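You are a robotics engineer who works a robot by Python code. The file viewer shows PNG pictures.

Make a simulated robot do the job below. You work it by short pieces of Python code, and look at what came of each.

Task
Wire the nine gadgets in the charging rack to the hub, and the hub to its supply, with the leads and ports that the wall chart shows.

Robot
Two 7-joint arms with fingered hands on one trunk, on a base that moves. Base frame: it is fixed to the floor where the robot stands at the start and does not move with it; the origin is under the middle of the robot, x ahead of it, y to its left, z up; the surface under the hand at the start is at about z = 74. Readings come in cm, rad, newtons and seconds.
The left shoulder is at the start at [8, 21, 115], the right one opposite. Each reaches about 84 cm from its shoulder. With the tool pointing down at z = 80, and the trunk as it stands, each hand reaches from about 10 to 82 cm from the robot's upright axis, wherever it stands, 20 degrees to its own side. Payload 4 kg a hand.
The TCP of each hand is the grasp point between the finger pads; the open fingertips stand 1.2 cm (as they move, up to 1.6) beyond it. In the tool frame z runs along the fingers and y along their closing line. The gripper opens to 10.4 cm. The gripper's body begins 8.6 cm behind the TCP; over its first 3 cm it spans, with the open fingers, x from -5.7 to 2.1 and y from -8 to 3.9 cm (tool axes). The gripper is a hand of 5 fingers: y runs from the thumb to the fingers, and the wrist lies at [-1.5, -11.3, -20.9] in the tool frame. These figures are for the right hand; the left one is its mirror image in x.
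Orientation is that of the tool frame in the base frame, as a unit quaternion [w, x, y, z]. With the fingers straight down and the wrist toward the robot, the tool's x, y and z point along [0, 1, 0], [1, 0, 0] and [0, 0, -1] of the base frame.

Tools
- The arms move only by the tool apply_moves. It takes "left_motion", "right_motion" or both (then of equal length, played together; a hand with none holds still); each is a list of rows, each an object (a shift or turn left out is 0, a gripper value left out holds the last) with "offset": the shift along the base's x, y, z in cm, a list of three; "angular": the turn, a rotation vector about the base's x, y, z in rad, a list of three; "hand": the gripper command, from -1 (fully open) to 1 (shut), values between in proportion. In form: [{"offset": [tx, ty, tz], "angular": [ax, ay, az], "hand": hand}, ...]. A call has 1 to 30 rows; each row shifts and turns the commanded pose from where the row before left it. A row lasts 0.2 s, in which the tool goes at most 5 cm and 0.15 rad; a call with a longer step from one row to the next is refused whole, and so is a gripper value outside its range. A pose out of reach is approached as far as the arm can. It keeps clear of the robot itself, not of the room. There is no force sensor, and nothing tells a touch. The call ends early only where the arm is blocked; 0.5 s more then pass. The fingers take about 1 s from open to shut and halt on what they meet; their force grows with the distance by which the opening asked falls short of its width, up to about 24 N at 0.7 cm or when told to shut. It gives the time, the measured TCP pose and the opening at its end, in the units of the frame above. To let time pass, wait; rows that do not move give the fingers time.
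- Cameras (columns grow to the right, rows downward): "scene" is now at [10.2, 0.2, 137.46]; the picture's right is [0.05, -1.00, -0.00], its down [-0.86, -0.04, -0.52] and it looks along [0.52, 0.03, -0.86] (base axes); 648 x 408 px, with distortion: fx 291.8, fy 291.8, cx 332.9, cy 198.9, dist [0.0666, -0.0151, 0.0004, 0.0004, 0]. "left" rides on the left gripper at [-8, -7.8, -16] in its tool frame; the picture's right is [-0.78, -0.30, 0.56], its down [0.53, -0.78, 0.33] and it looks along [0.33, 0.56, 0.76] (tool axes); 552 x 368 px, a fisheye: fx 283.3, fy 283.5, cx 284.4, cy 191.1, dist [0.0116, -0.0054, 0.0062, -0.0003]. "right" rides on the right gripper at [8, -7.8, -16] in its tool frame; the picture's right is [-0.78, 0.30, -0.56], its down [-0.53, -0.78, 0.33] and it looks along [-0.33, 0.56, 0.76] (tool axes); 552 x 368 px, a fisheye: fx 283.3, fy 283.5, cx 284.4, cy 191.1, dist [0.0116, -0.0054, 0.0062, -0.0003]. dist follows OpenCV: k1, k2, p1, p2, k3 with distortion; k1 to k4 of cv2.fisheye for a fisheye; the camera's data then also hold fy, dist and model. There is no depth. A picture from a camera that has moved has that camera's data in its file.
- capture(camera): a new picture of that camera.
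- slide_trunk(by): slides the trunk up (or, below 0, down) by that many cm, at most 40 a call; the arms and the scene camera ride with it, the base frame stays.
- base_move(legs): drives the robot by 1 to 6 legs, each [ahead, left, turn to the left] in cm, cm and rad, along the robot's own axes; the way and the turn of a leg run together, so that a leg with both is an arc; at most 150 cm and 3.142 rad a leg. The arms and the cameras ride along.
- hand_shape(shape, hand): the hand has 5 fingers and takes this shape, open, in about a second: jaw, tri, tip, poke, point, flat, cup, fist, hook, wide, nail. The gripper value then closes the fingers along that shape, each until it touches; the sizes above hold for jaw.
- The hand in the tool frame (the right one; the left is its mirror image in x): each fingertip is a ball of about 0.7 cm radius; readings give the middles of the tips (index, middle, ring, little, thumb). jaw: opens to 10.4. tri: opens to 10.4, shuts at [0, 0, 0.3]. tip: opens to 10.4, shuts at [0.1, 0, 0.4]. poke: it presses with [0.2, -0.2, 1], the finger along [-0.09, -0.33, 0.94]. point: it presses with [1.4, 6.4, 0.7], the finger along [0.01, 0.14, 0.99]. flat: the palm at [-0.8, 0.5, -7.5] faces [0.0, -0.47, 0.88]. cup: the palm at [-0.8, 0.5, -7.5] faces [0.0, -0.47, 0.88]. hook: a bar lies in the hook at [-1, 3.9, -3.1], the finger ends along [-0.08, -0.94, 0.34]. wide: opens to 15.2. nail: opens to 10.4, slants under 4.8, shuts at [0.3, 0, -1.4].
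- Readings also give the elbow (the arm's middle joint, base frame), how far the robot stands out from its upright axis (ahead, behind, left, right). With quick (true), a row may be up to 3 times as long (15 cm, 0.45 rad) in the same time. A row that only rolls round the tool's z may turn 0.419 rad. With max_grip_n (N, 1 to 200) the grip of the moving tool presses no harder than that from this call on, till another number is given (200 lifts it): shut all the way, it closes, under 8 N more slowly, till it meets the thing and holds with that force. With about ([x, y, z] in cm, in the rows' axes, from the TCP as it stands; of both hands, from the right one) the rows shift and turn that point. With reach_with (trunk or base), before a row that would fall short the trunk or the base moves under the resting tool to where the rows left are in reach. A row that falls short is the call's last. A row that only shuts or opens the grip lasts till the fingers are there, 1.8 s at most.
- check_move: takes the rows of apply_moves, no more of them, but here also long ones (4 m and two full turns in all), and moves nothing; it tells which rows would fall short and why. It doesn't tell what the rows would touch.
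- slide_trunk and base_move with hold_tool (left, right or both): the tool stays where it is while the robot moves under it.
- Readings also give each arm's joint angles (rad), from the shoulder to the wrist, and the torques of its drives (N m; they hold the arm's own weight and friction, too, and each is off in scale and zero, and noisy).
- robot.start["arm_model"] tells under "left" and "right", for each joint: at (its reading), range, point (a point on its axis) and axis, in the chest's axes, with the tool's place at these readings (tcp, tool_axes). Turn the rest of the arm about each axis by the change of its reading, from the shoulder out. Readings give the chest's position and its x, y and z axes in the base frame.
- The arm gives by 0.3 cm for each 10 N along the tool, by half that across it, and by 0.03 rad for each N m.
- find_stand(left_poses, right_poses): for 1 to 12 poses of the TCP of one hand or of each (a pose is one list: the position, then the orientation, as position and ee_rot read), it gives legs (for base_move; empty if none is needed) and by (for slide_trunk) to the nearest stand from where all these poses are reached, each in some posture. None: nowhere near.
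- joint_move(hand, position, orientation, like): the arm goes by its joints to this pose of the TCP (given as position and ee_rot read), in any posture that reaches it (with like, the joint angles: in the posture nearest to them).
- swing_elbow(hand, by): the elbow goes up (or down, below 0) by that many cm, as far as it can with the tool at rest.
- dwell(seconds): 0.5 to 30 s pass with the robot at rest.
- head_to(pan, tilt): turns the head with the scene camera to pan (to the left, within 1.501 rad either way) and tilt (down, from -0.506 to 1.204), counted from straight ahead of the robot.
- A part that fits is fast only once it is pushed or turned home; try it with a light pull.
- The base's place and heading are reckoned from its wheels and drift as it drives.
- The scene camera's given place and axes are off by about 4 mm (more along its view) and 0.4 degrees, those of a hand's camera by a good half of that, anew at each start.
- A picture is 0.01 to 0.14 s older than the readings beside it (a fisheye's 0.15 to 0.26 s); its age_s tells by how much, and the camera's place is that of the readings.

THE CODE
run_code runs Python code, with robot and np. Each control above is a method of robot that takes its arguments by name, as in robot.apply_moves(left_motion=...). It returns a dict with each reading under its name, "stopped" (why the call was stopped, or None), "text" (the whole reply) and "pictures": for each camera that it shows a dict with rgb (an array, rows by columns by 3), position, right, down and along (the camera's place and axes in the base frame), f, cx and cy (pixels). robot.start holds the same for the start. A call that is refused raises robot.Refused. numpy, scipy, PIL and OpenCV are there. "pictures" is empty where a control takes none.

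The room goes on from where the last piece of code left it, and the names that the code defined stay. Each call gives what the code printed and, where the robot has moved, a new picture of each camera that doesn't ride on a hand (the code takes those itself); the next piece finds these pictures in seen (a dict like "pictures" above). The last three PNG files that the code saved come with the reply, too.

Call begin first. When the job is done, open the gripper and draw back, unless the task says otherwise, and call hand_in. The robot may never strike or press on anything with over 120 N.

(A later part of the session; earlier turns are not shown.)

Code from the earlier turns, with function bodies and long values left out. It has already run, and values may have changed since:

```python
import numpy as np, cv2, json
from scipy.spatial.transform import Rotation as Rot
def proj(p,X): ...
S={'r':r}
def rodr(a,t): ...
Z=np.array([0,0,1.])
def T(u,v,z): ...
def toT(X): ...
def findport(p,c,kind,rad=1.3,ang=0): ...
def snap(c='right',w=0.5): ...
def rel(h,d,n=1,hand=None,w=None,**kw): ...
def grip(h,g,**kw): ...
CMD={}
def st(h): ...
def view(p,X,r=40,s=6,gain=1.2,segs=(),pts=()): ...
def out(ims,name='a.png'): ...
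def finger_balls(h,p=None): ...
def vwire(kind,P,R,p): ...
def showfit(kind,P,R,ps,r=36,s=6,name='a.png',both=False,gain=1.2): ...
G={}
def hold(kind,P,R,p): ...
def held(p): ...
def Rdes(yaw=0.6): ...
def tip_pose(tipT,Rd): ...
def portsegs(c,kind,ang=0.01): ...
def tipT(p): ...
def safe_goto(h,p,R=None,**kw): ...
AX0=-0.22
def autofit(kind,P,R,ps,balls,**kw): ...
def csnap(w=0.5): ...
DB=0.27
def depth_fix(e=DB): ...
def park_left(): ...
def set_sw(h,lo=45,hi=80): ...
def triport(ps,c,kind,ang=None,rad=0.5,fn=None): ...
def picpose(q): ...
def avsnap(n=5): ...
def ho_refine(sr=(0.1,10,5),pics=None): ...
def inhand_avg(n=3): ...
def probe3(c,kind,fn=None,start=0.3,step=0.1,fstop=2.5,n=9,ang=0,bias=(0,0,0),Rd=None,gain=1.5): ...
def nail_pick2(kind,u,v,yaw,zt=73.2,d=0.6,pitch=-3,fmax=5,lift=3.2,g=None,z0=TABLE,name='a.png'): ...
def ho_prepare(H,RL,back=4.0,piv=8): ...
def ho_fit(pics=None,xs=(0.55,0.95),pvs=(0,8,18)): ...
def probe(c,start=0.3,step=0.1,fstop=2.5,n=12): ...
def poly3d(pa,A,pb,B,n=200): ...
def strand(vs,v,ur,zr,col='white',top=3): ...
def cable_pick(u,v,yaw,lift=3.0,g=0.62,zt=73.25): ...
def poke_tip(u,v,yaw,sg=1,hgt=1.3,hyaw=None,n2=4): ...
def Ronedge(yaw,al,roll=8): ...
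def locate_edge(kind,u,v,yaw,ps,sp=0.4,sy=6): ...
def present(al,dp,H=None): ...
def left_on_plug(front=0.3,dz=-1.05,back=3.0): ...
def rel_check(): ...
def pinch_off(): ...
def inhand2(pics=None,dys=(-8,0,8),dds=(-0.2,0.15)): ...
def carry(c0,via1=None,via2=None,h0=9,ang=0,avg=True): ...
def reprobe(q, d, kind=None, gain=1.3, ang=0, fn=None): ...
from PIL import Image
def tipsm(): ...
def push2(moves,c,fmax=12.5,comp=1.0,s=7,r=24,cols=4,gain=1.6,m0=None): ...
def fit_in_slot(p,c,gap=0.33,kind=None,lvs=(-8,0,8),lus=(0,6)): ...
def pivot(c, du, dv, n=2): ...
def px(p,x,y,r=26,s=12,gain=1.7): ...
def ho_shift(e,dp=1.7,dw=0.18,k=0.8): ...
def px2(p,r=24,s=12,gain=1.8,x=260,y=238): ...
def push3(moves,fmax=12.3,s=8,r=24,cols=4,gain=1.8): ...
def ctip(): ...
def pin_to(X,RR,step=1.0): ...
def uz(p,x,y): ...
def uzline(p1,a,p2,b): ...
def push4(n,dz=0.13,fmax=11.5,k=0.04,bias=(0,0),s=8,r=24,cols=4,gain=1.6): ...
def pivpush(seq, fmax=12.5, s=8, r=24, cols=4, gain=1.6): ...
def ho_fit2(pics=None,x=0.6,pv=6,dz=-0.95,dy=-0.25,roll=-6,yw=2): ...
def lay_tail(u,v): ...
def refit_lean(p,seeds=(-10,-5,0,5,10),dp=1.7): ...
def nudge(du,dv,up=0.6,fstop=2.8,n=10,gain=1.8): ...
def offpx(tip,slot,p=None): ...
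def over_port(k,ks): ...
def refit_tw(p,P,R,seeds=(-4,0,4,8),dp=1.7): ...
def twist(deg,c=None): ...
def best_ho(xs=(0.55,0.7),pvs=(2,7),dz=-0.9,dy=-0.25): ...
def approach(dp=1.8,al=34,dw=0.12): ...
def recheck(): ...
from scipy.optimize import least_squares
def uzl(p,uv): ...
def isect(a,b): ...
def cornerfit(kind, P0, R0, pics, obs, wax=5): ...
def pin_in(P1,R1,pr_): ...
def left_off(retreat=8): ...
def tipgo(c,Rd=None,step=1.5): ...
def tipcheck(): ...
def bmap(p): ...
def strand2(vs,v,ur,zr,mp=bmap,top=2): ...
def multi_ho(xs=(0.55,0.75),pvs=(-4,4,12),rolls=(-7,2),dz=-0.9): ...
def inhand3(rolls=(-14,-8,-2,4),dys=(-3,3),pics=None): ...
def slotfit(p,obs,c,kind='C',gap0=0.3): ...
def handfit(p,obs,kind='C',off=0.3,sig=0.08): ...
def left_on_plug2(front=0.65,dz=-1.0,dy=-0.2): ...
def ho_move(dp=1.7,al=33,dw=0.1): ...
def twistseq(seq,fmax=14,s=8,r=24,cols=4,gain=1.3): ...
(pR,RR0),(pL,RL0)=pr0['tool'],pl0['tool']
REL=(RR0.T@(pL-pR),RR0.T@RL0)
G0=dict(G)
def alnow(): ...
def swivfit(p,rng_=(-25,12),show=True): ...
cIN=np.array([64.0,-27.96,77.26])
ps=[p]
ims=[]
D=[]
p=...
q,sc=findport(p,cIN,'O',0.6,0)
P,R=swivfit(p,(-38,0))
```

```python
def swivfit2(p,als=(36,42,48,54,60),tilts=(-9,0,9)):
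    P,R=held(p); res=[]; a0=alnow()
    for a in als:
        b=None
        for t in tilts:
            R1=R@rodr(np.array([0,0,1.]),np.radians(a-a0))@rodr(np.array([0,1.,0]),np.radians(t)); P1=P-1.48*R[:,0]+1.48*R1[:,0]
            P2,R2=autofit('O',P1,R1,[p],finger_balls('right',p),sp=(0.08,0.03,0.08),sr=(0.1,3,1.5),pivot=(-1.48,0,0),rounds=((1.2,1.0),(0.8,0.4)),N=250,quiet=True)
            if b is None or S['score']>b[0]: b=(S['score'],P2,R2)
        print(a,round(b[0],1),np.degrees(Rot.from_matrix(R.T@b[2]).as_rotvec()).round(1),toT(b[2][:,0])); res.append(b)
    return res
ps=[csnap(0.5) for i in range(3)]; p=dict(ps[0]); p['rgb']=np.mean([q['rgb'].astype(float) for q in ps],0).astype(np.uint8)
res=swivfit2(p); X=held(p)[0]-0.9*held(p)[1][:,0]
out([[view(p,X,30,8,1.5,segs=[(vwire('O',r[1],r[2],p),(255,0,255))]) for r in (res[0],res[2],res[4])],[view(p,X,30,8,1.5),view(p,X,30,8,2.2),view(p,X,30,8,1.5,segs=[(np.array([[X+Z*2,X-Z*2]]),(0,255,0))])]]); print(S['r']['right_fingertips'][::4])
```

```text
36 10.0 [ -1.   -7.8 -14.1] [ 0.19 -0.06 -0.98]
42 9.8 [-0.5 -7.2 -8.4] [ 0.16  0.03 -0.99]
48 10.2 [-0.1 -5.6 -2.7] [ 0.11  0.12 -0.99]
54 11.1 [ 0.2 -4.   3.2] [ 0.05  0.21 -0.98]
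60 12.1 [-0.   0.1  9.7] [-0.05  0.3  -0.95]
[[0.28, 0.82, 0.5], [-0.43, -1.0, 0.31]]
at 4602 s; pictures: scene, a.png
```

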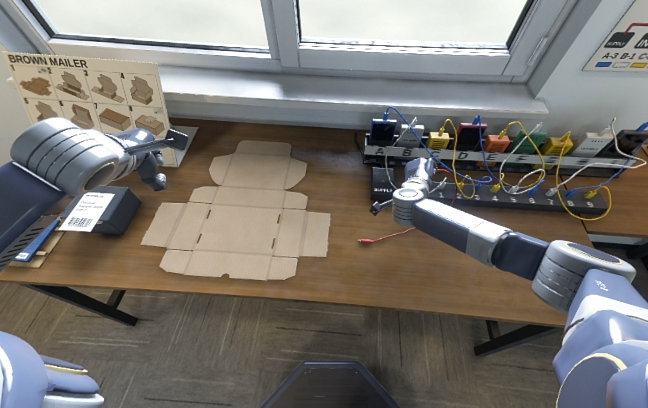

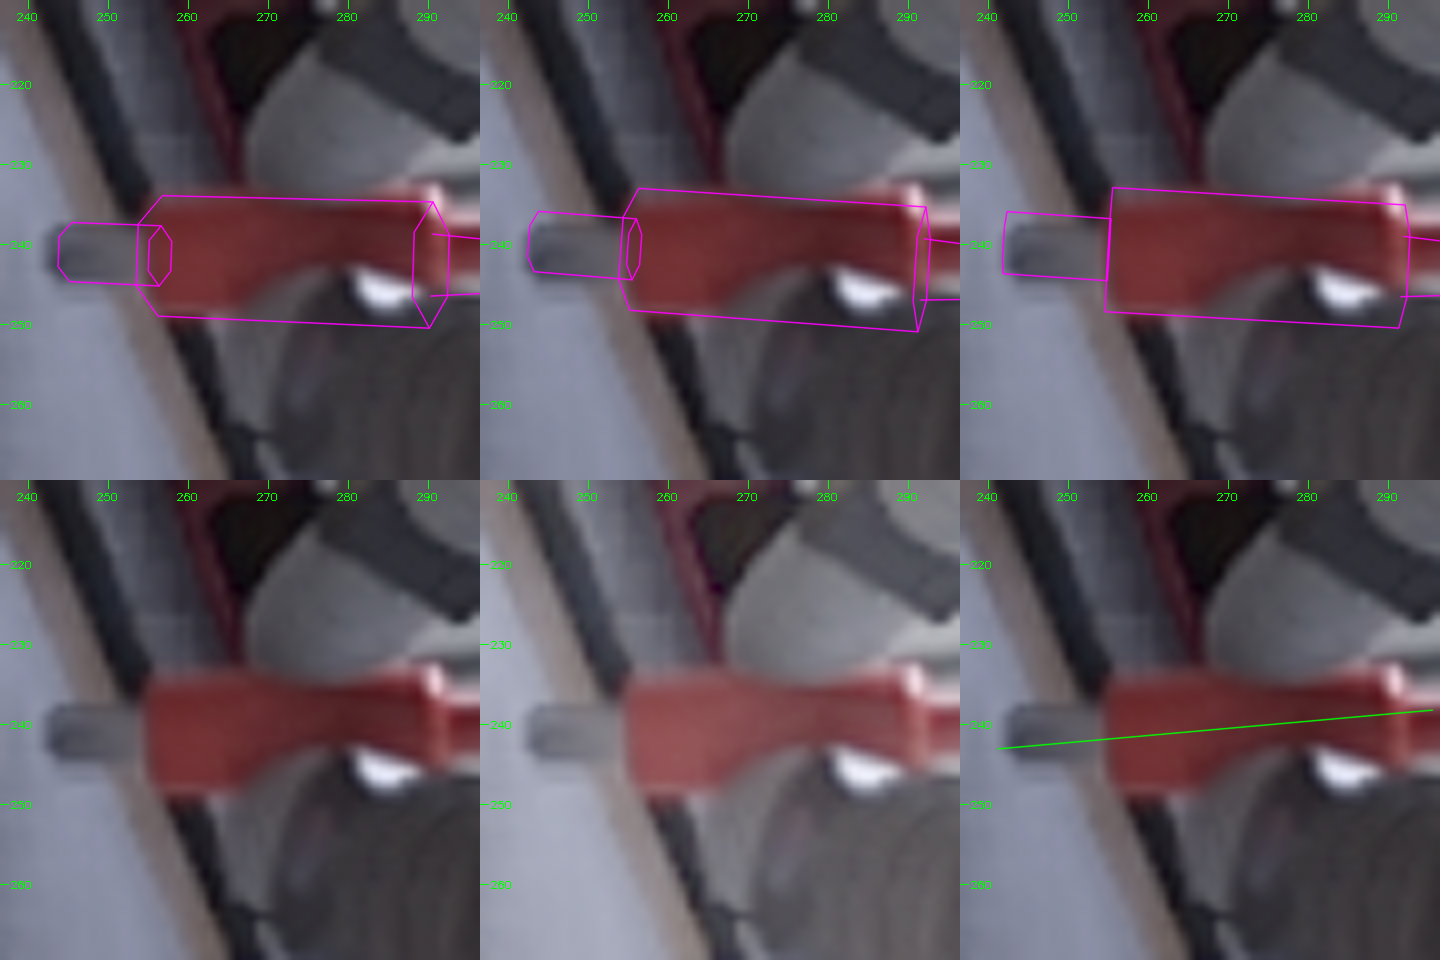

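```python
ims=[]; 
for i in range(8):
    q=csnap(0.5); ims.append(px(q,264,240,34,5,1.4)); print(S['r']['right_fingertips'][::4],S['r']['right_opening'])
out([ims[:4],ims[4:]]); Image.fromarray(q['rgb']).resize((1104,736),Image.LANCZOS).save('b.png')
```

```text
[[0.36, 0.93, 0.48], [-0.15, -0.96, 0.33]] 0.0
[[0.36, 0.93, 0.48], [-0.04, -1.02, 0.31]] 0.0
[[0.36, 0.93, 0.48], [-0.04, -1.02, 0.31]] 0.0
[[0.23, 0.88, 0.55], [-0.22, -0.93, 0.3]] 0.0
[[0.23, 0.88, 0.55], [-0.22, -0.93, 0.3]] 0.0
[[0.23, 0.88, 0.55], [-0.22, -0.93, 0.3]] 0.0
[[0.23, 0.88, 0.55], [-0.22, -0.93, 0.3]] 0.0
[[0.23, 0.88, 0.55], [-0.22, -0.93, 0.3]] 0.0
at 4607 s; pictures: scene, a.png, b.png
```

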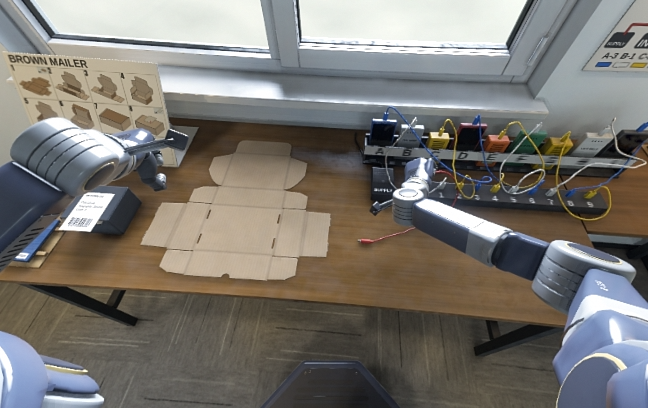

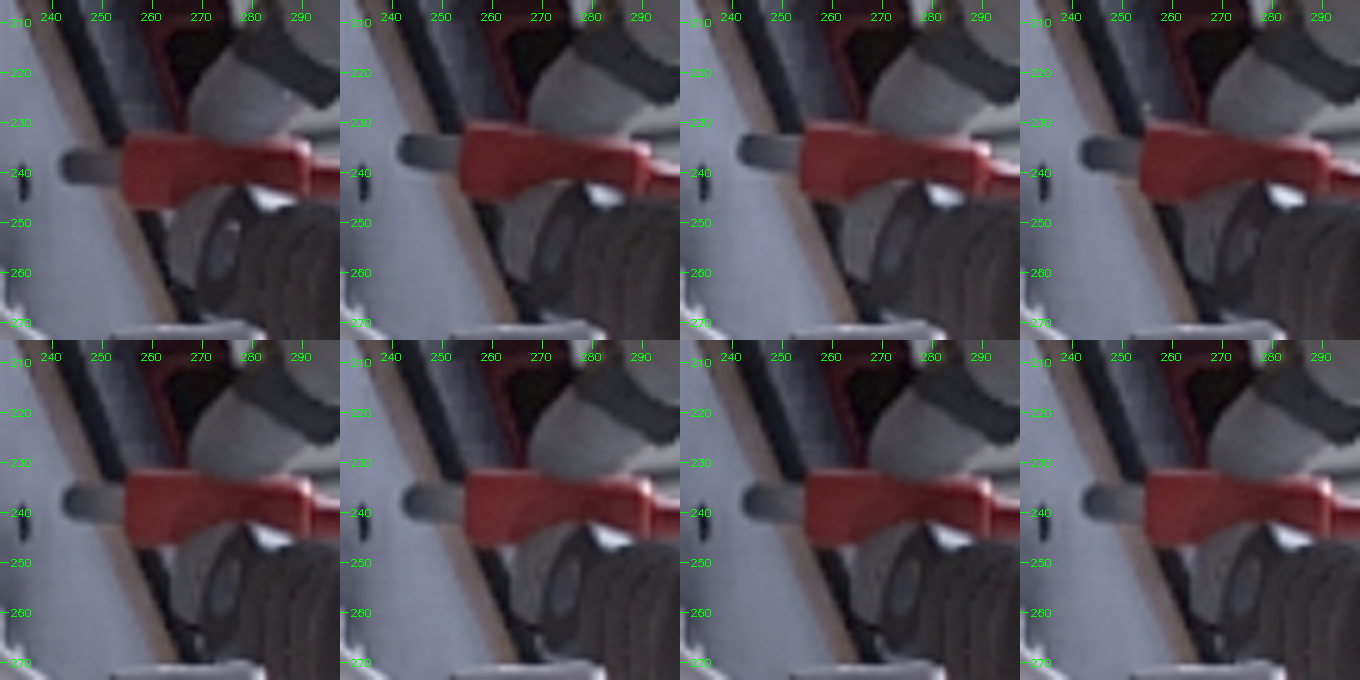

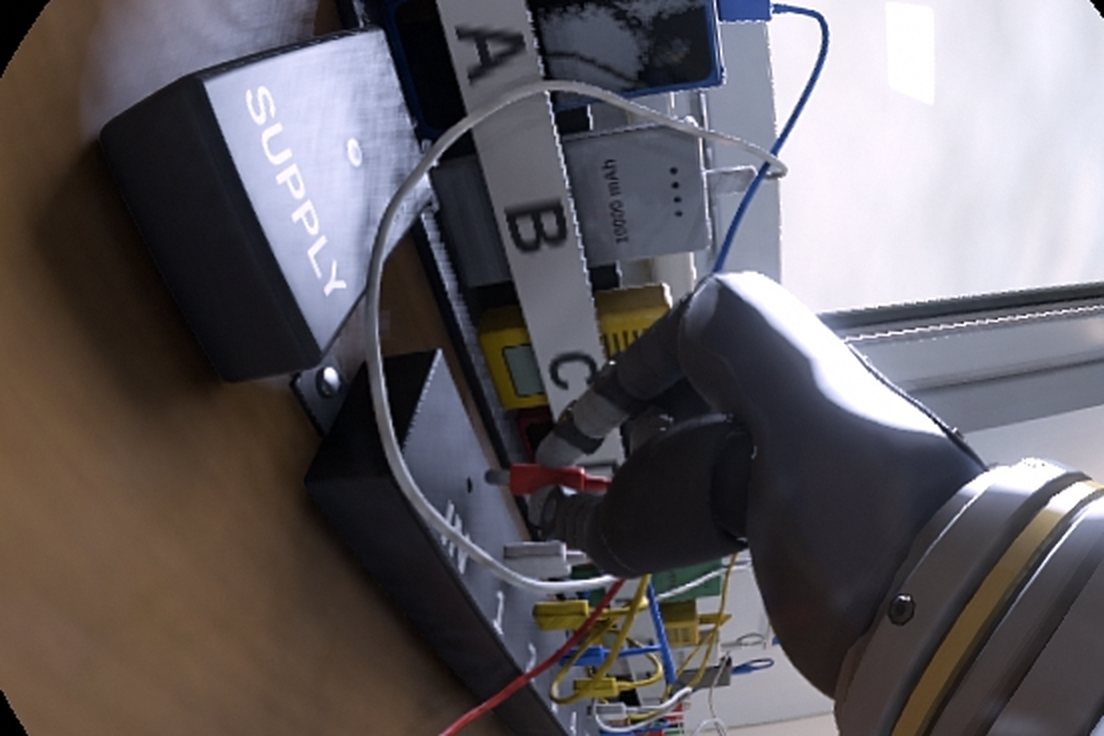

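```python
rel('right',(-1,0,3),3); rel('right',(-9,1,6),7); rel('right',(-3,1,5),4)
R=rodr(Z,np.radians(-15))@RR0; P=T(48,-22,95); safe_goto('right',P,R,step=1.2,astep=0.06); set_sw('right')
RLv=R@REL[1]; PLv=P+R@REL[0]; safe_goto('left',PLv+8*RLv[:,0]+Z*3,RLv); set_sw('left',45,70); safe_goto('left',PLv,RLv,step=2)
S['al']=56; S['dp']=1.5; inhand2(dys=(-4,4,10))
```

```text
right tcp [ 47.86 -22.19  95.11] q [ 1.33  1.07 -1.55  1.77  1.34 -1.19  1.81] elb [ 12.18 -47.91 109.08] sw 66 open 0.0
left tcp [57.98 -7.95 93.63] q [ 0.5   0.82 -1.52  1.5  -0.02 -0.45  1.09] elb [ 26.31  32.08 103.  ] sw 56 open 2.47
open 0.0 score 28.6 ax -0.18 pinch [-0.07  0.16  0.66] rot vs natural [-0.38  7.94 -4.39]
PIN in plug frame [-1.45  0.39 -0.07]
at 4627 s; pictures: scene, a.png
```

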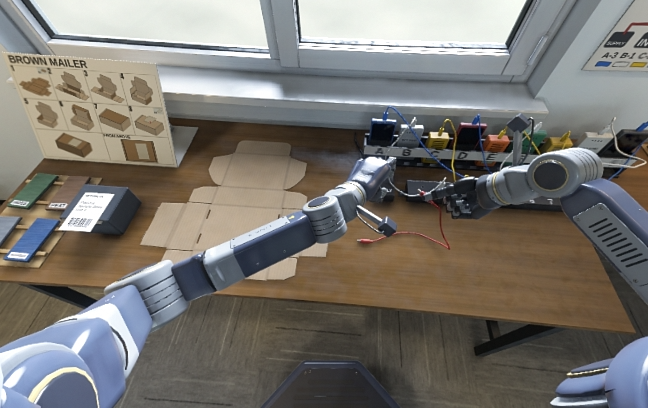

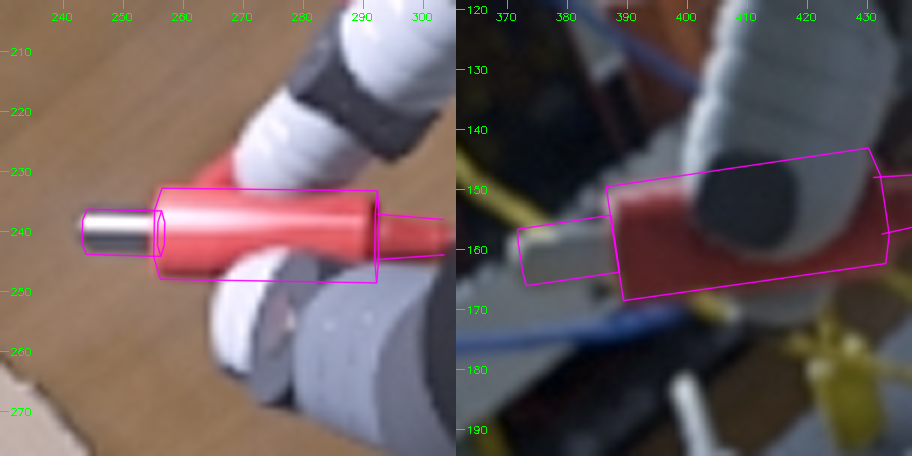

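```python
left_on_plug2(front=0.25,dz=-0.97,dy=-0.22); e=rel_check(); RL=CMD['left'][1]
tgt=np.array([0.2,-0.22,-0.97]); d=e-tgt; rel('left',toT(RL@np.array([d[0]*0.5,d[1],d[2]]))); e=rel_check()
```

```text
score 24.8 in left tool [-0.87 -0.24 -0.91] rot [-2.85  3.02  1.95] ax -0.10
score 17.9 in left tool [-0.54 -0.11 -0.82] rot [-2.93  2.94  2.52] ax -0.22
at 4633 s; pictures: scene, a.png
```

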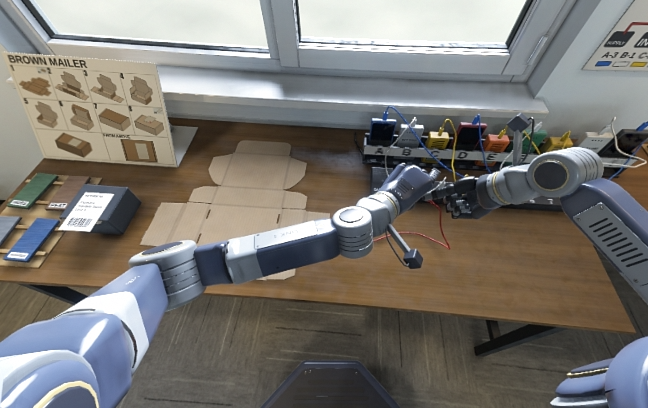

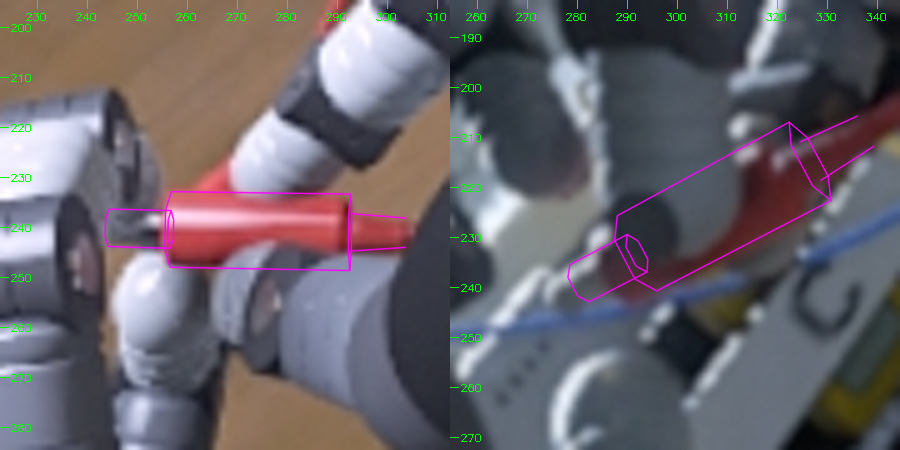

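```python
rel('left',toT(RL@np.array([-0.5,0.08,0.2]))); e=rel_check(); a,b=S['pics']; out([px(a,265,238,36,8,1.1),px(b,297,230,36,8,1.8)],'b.png')
```

```text
score 16.0 in left tool [-0.01 -0.3  -1.26] rot [-2.89  2.58  2.19] ax -0.08
at 4634 s; pictures: scene, a.png, b.png
```

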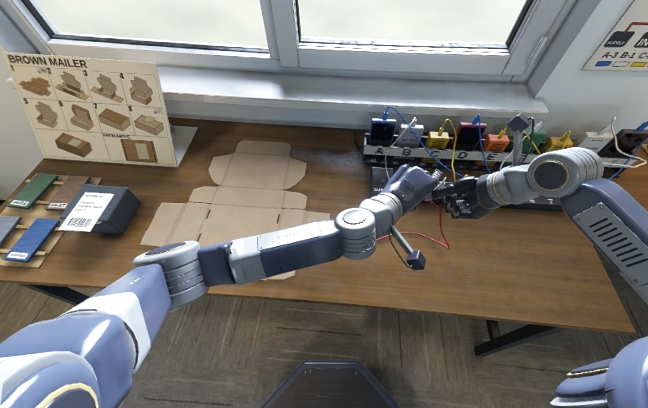

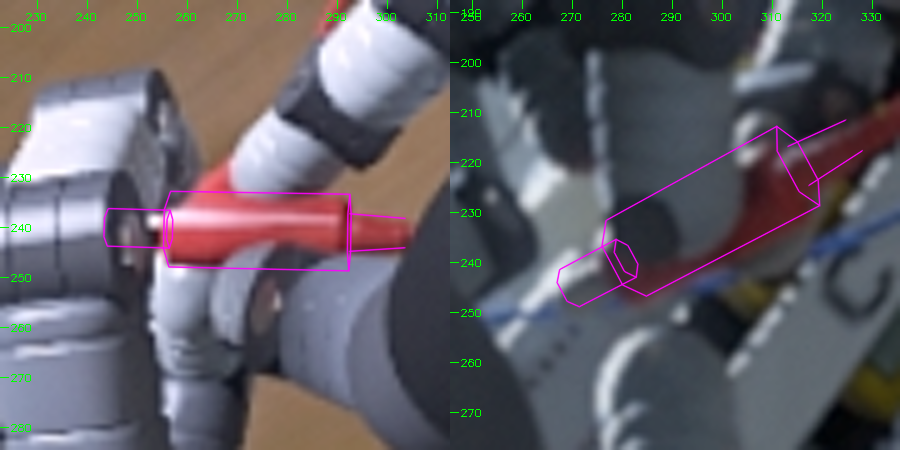

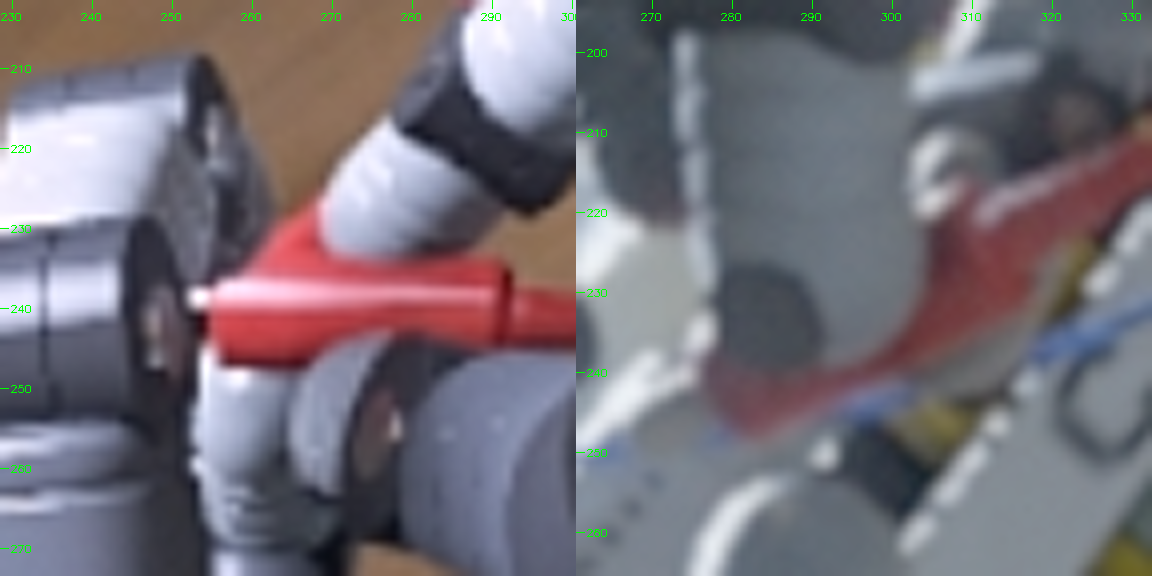

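```python
print(grip('left',1.0,max_grip_n=5)); b=snap('left'); a=snap('right',0); print(S['r']['left_opening'],S['r']['left_fingertips'][::4],S['r']['right_fingertips'][::4]); out([px(a,265,238,36,8,1.1),px(b,297,230,36,8,1.8)])
```

```text
0.61
0.54 [[-0.42, 0.85, -1.32], [-0.21, -1.24, -1.49]] [[0.08, 0.89, 0.52], [-0.3, -0.91, 0.29]]
at 4636 s; pictures: scene, a.png
```

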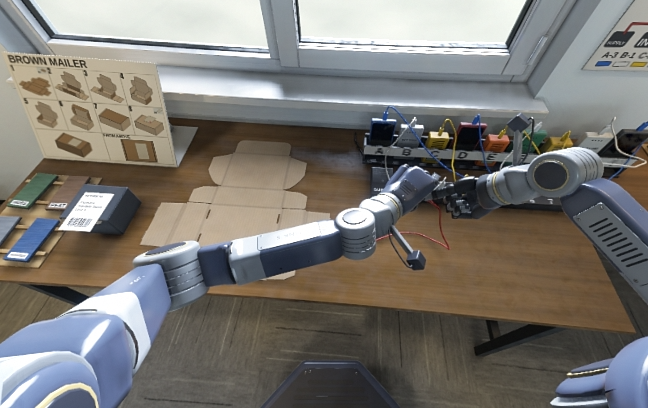

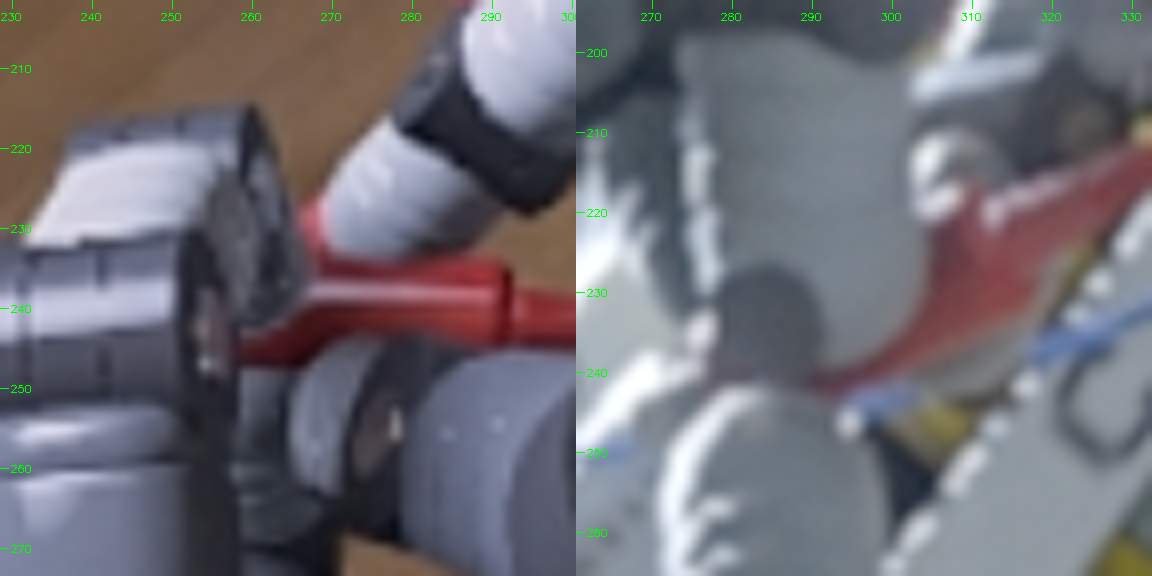

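```python
print(grip('right',0.5,max_grip_n=200)); e=rel_check(); a,b=S['pics']; print(S['r']['left_opening']); out([px(a,275,238,36,8,1.1),px(b,297,230,36,8,1.8)],'b.png')
```

```text
2.59
score 19.4 in left tool [ 0.11 -0.43 -1.4 ] rot [-2.74  2.25  2.46] ax -0.24
0.52
at 4639 s; pictures: scene, a.png, b.png
```

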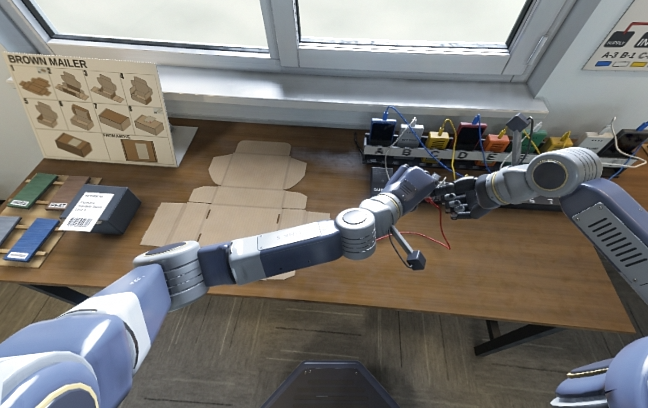

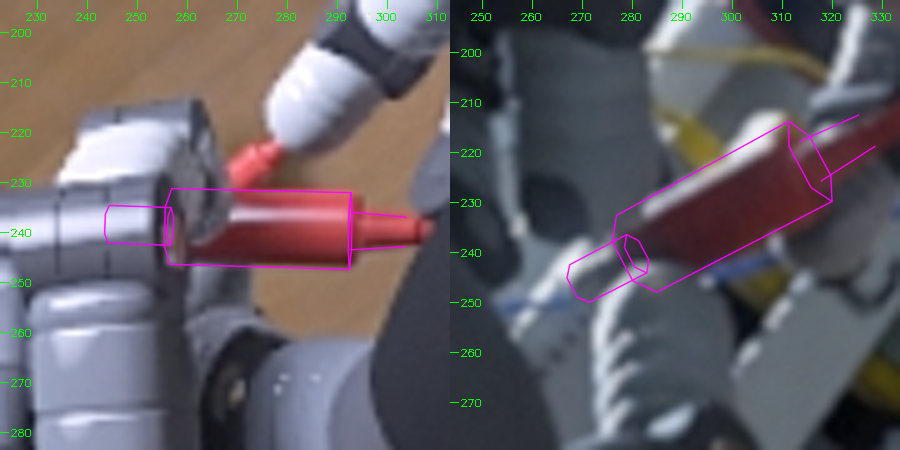

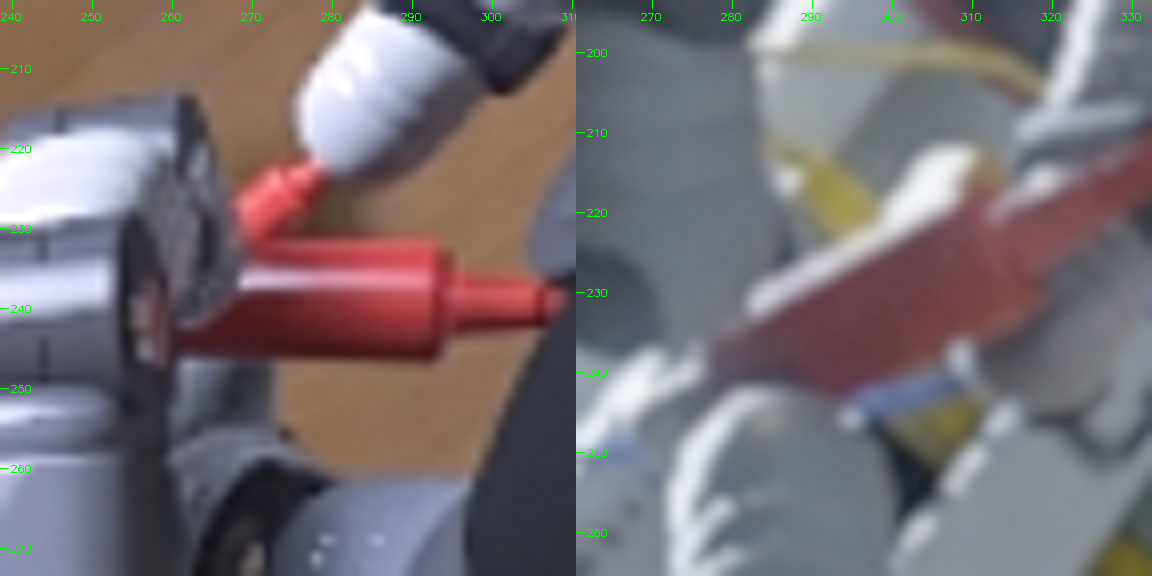

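```python
ho_move(dp=1.8,al=32,dw=0.1); e=ho_refine(); tipcheck(); a,b=S['pics']; out([px(a,275,238,40,7,1.1),px(b,297,230,40,7,1.8)],'b.png'); print(S['r']['left_opening'])
```

```text
score 21.1 ax -0.23 PIN in plug frame [-1.75  0.17  0.09] axis vs natural [ 0.99 -0.12 -0.  ]
thumb in plug frame [-1.6   0.32 -2.05] index [-2.05 -0.2   2.07]
0.52
at 4642 s; pictures: scene, a.png, b.png
```

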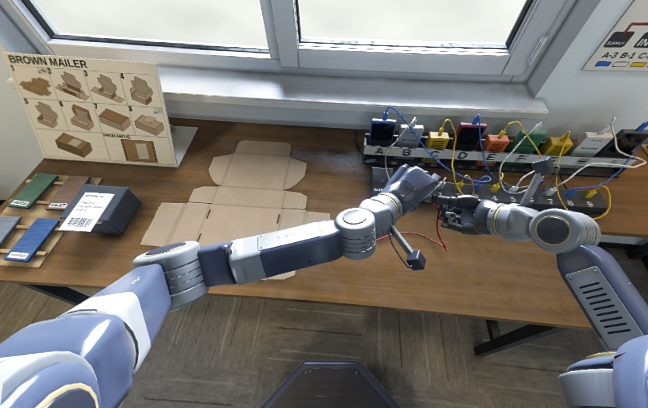

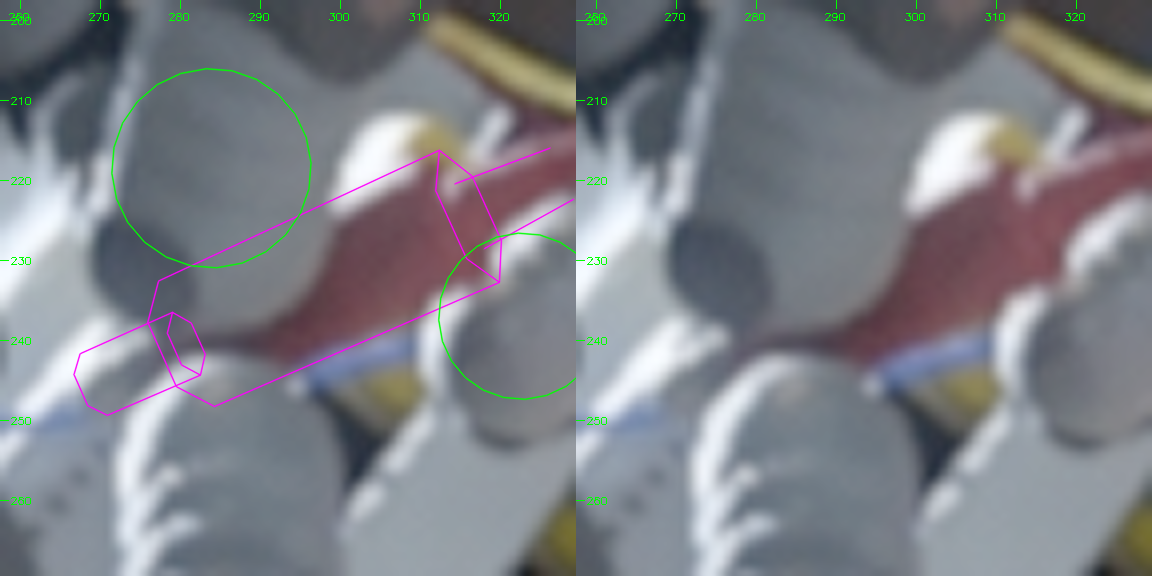

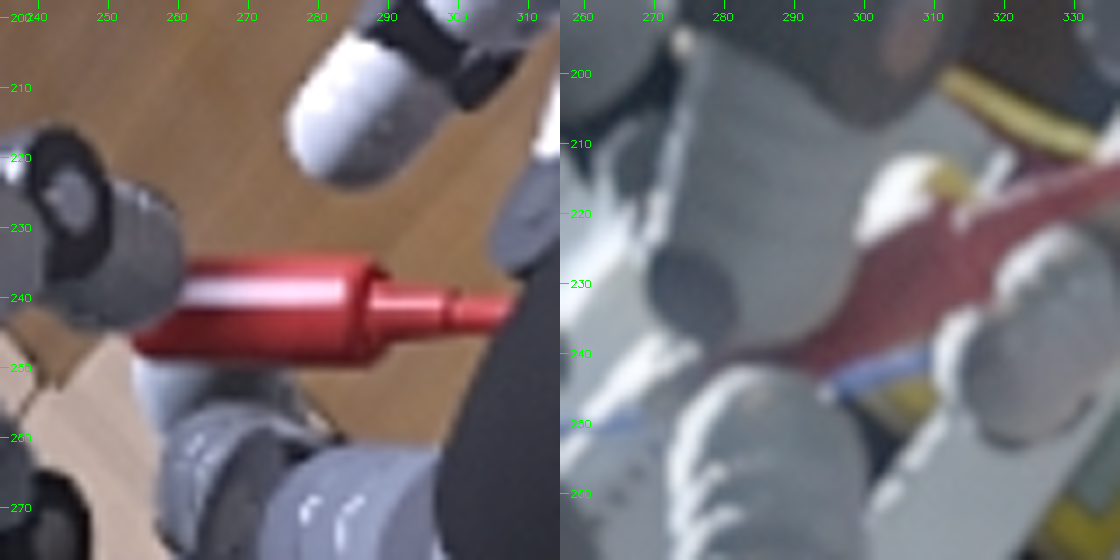

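```python
ho_shift(e,dp=1.72,dw=0.07); print(grip('right',1.0,max_grip_n=9)); a=snap('right'); b=snap('left',0); print(S['r']['right_fingertips'][::4],S['r']['left_opening']); out([px(a,275,238,40,7,1.1),px(b,297,230,40,7,1.8)],'b.png')
left_off(); inhand2(dys=(-4,4,10))
```

```text
0.25
[[0.08, 0.97, 0.54], [-0.05, -1.12, 0.26]] 0.52
0.14 [0.1, 1.09, 0.44] [-0.1, -1.14, 0.39]
open 0.14 score 33.5 ax -0.16 pinch [0.21 0.14 0.35] rot vs natural [-0.12 -1.39 -3.56]
PIN in plug frame [-1.7  -0.02 -0.1 ]
at 4649 s; pictures: scene, b.png, a.png
```

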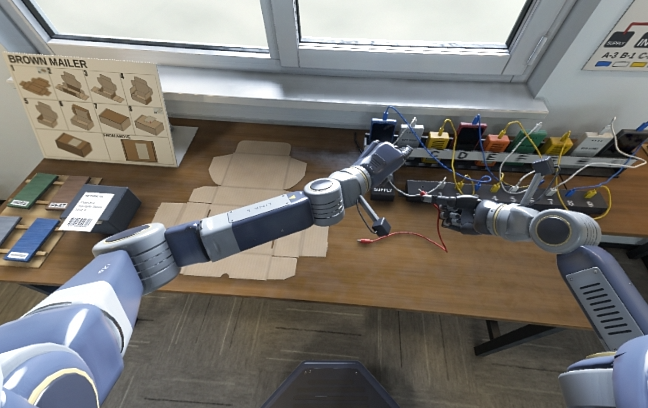

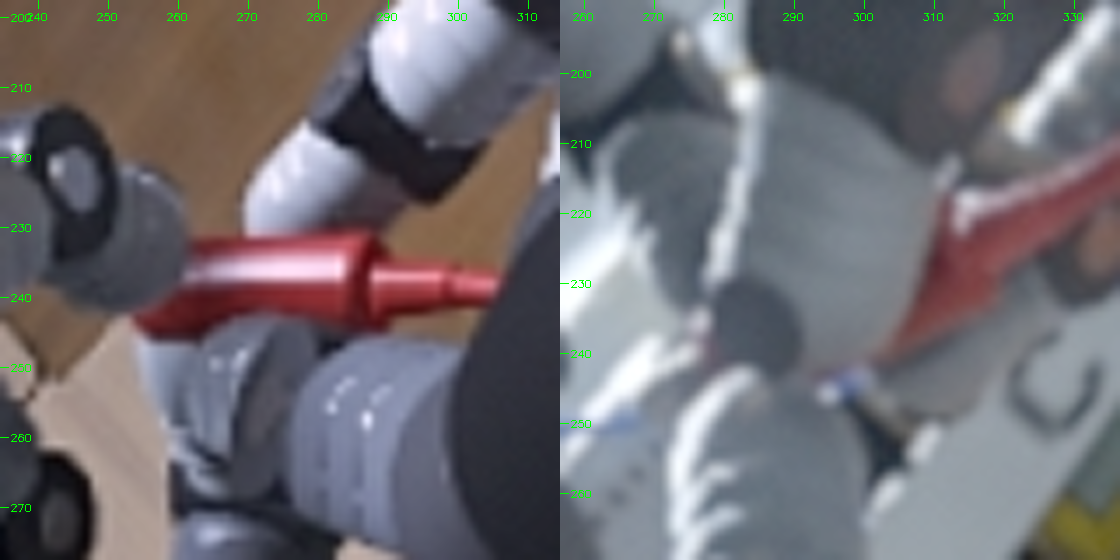

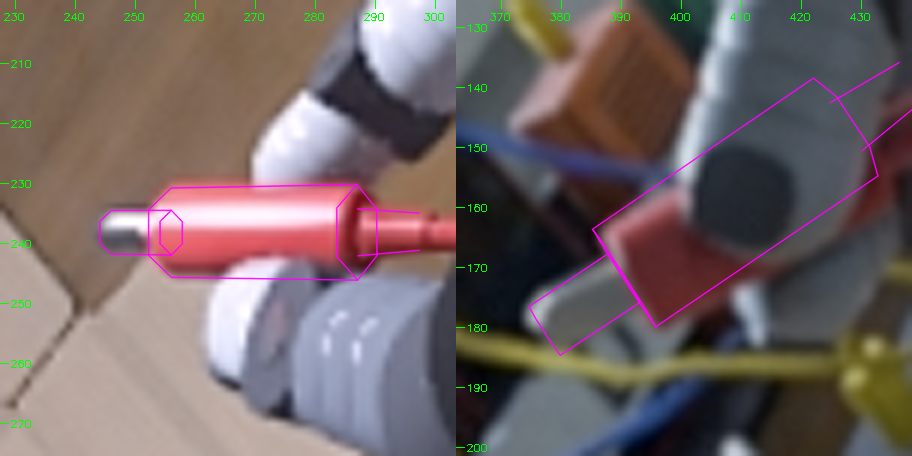

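```python
S['al']=37; inhand2(pics=S['pics'],dys=(-2,3,8),dds=(-0.1,0.1)); print(alnow()); inhand_avg(); pinch_off(); print(alnow()); pl_=snap('left'); pr_=snap('right',0); showfit('O',*held(pr_),[pr_,pl_],r=34,s=8,both=True,gain=1.3)
```

```text
open 0.14 score 31.6 ax -0.28 pinch [0.12 0.09 0.65] rot vs natural [-0.19  4.33 -2.73]
PIN in plug frame [-1.9   0.21 -0.06]
33.22292886296533
depths [21.05 21.04 21.11 20.99]
PIN in plug frame [-1.71 -0.01  0.01]
32.32828540727134
at 4654 s; pictures: scene, a.png
```

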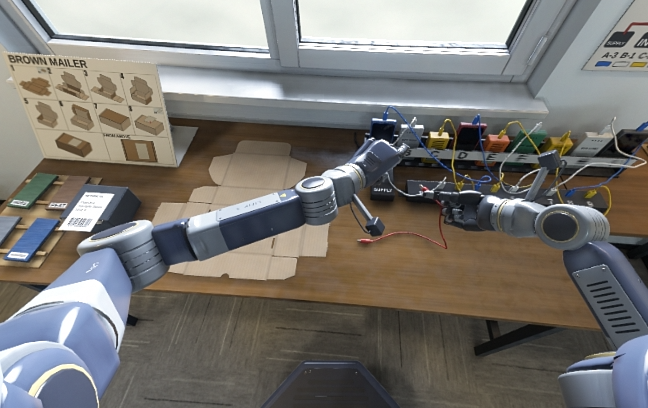

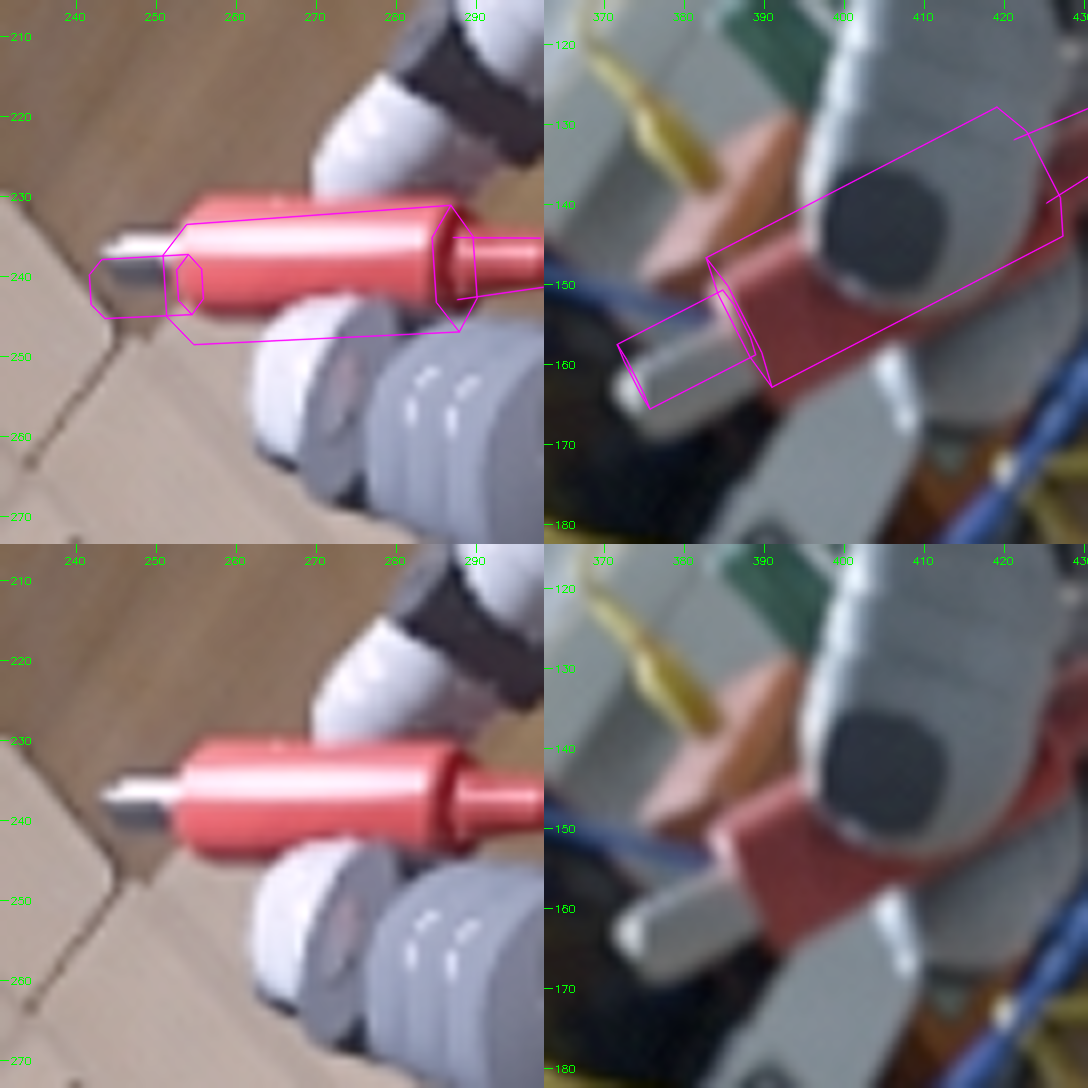

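```python
def axisfit(pics,obs):
    P0,R0=held(pics[0])
    def mk(x): return P0+R0@x[:3],R0@Rot.from_rotvec([0,x[3],x[4]]).as_matrix()
    def f(x):
        P,R=mk(x); r=[]
        for i,a,uv in obs: r+=list(proj(pics[i],P+(a+(AX0+x[5])*(i>0))*R[:,0])[0]-uv)
        return r+[x[5]*5]
    s=least_squares(f,np.zeros(6)); print(np.round(s.fun,1),s.x[:3],np.degrees(s.x[3:5])); S['ax']=AX0+s.x[5]; return mk(s.x)
P,R=axisfit([pr_,pl_],[(0,0.92,(244.6,238.1)),(0,0,(255,237.6)),(0,-2.6,(287,237)),(1,0.92,(374.3,165.2)),(1,0,(388.7,157.6)),(1,-2.6,(425,139))])
P,R=autofit('O',P,R,[pr_,pl_],finger_balls('right'),sp=(0.04,0.04,0.02),sr=(0.1,0.7,1),pivot=(-1.0,0,0),rounds=((0.8,1.0),(0.8,0.4)),sax=0.08,N=300)
hold('O',P,R,pr_); print(np.linalg.norm(G['P']),alnow(),DB); pinch_off(); showfit('O',P,R,[pr_,pl_],r=34,s=8,gain=1.3); depth_fix(); pinch_off()
```

```text
[-0.5 -0.1 -0.2  0.2  0.6  0.1  1.  -0.4 -0.4  0.4 -0.6  0.  -0.1] [ 0.05 -0.09  0.3 ] [-2.06  0.69]
autofit shift [-0.03  0.01 -0.02] rot [-0.   -0.18  0.23] ax -0.01 score 34.7
20.949620949899142 33.504552702118325 0.27
PIN in plug frame [-1.73  0.09 -0.21]
PIN in plug frame [-1.6  -0.13 -0.11]
at 4654 s; pictures: a.png
```

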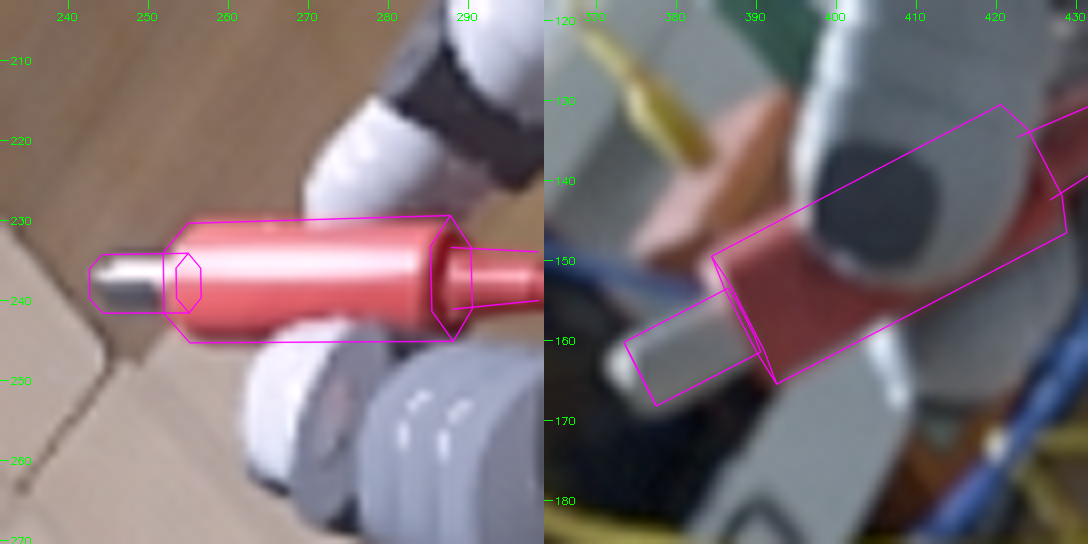

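```python
rel('left',(-2,8,4),3); park_left(); G0=dict(G); Rd=Rdes(15)
tp,tR=tip_pose(np.array([52,-27,90.]),Rd); safe_goto('right',tp,tR,step=1.2,astep=0.06); set_sw('right'); tipgo([54,-28,85.],Rd); p=snap('right',1); showfit('O',*held(p),[p],r=34,s=9,both=False,gain=1.4); print(S['r']['right_fingertips'][::4],S['r']['right_opening'])
```

```text
goto err left [-0.06 -0.24  0.45]
right tcp [ 51.62 -27.36  92.9 ] q [ 1.    1.   -1.78  1.89  0.02 -1.4   0.71] elb [ 20.12 -44.66 108.38] sw 68 open 0.14
[[0.1, 1.09, 0.44], [-0.09, -0.92, 0.41]] 0.14
at 4672 s; pictures: scene, a.png
```

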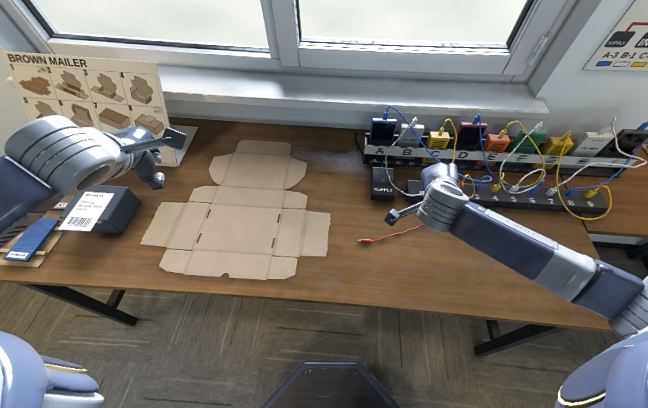

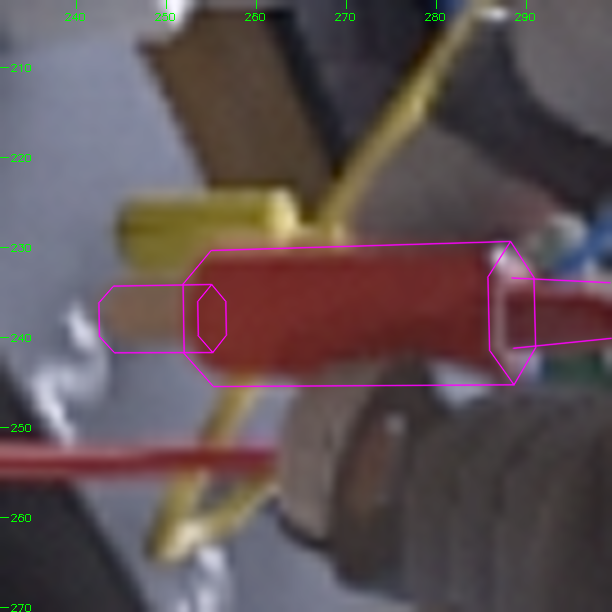

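```python
cIN=np.array([64.08,-28.0,77.24]); ps=[]
for x in [(58,-27,84.5),(61,-26.5,83),(63,-27,81.5),(64,-27.8,80)]:
    rel('right',np.array(x)-ctip(),3); q=snap('right',0.7); ps.append(q); print(findport(q,cIN,'O',0.5,0))
c=triport(ps,cIN,'O',0,0.5,findport); st('right')
q=probe3(cIN,'O',fn=findport,Rd=Rd,start=0.3,n=7)
```

```text
(array([ 64.27, -28.09,  77.24]), 18.708646774291992)
(array([ 64.14, -28.13,  77.24]), 33.29612731933594)
(array([ 64.23, -28.13,  77.24]), 29.690017700195312)
(array([ 64.19, -28.15,  77.24]), 35.8696174621582)
tri [ 63.9  -27.81  77.57] d [-0.18  0.19  0.33] res [0.027, 0.057, 0.036, 0.006] sc [19, 33, 30, 36]
right tcp [ 63.66 -27.86  82.92] q [ 0.67  0.96 -1.66  1.22  0.   -1.01  0.77] elb [ 26.14 -38.9  106.11] sw 72 open 0.14
pic-CMD sd [0.1  0.02 0.1 ] local [-0.07  0.11  0.  ] 35 tilt [ 0.01  0.01 -1.  ]
[[ 0.2   0.1   0.   -0.1  -0.2  -0.3  -0.4 ]
 [ 0.61  0.09  0.2  -0.16  1.49  1.77  4.13]]
at 4693 s; pictures: scene, a.png
```

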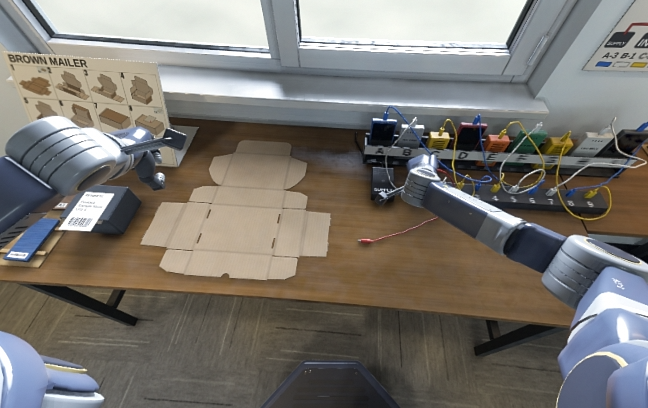

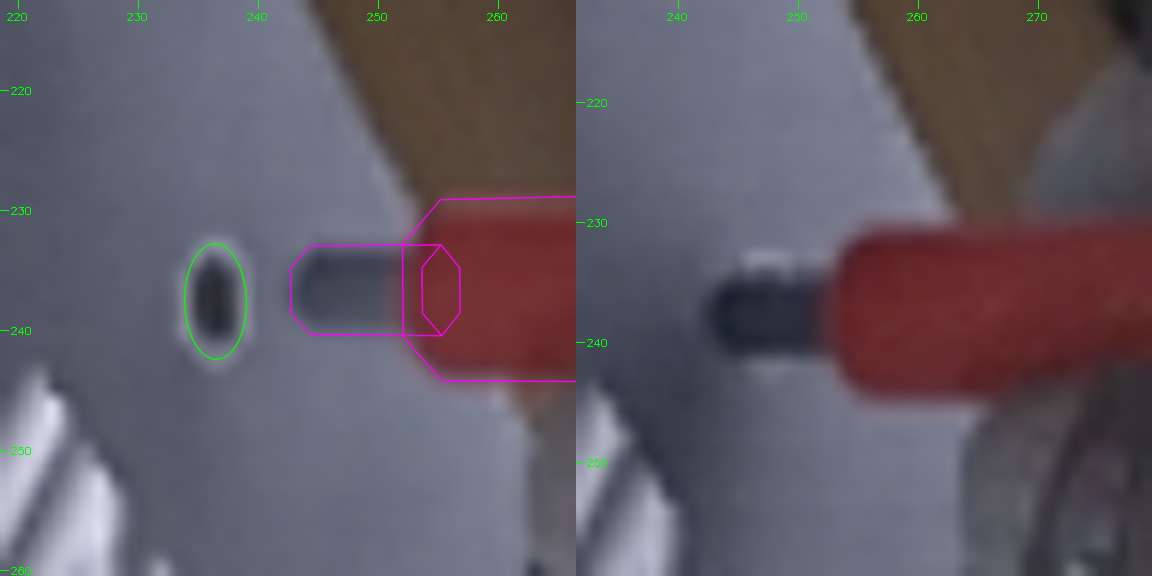

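```python
d=offpx((244.6,237.7),(247.4,237.6)); nudge(d[0]*0.92,d[1]*0.92,up=0.6,n=10,gain=1.6)
```

```text
slot-tip [ 0.27 -0.32  0.  ]
[[ 0.35  0.25  0.15  0.05 -0.05 -0.15 -0.25]
 [-0.18  0.35 -0.08  1.39  2.43  2.54  3.09]] [ 1.62 -0.93  3.09]
at 4704 s; pictures: scene, a.png
```

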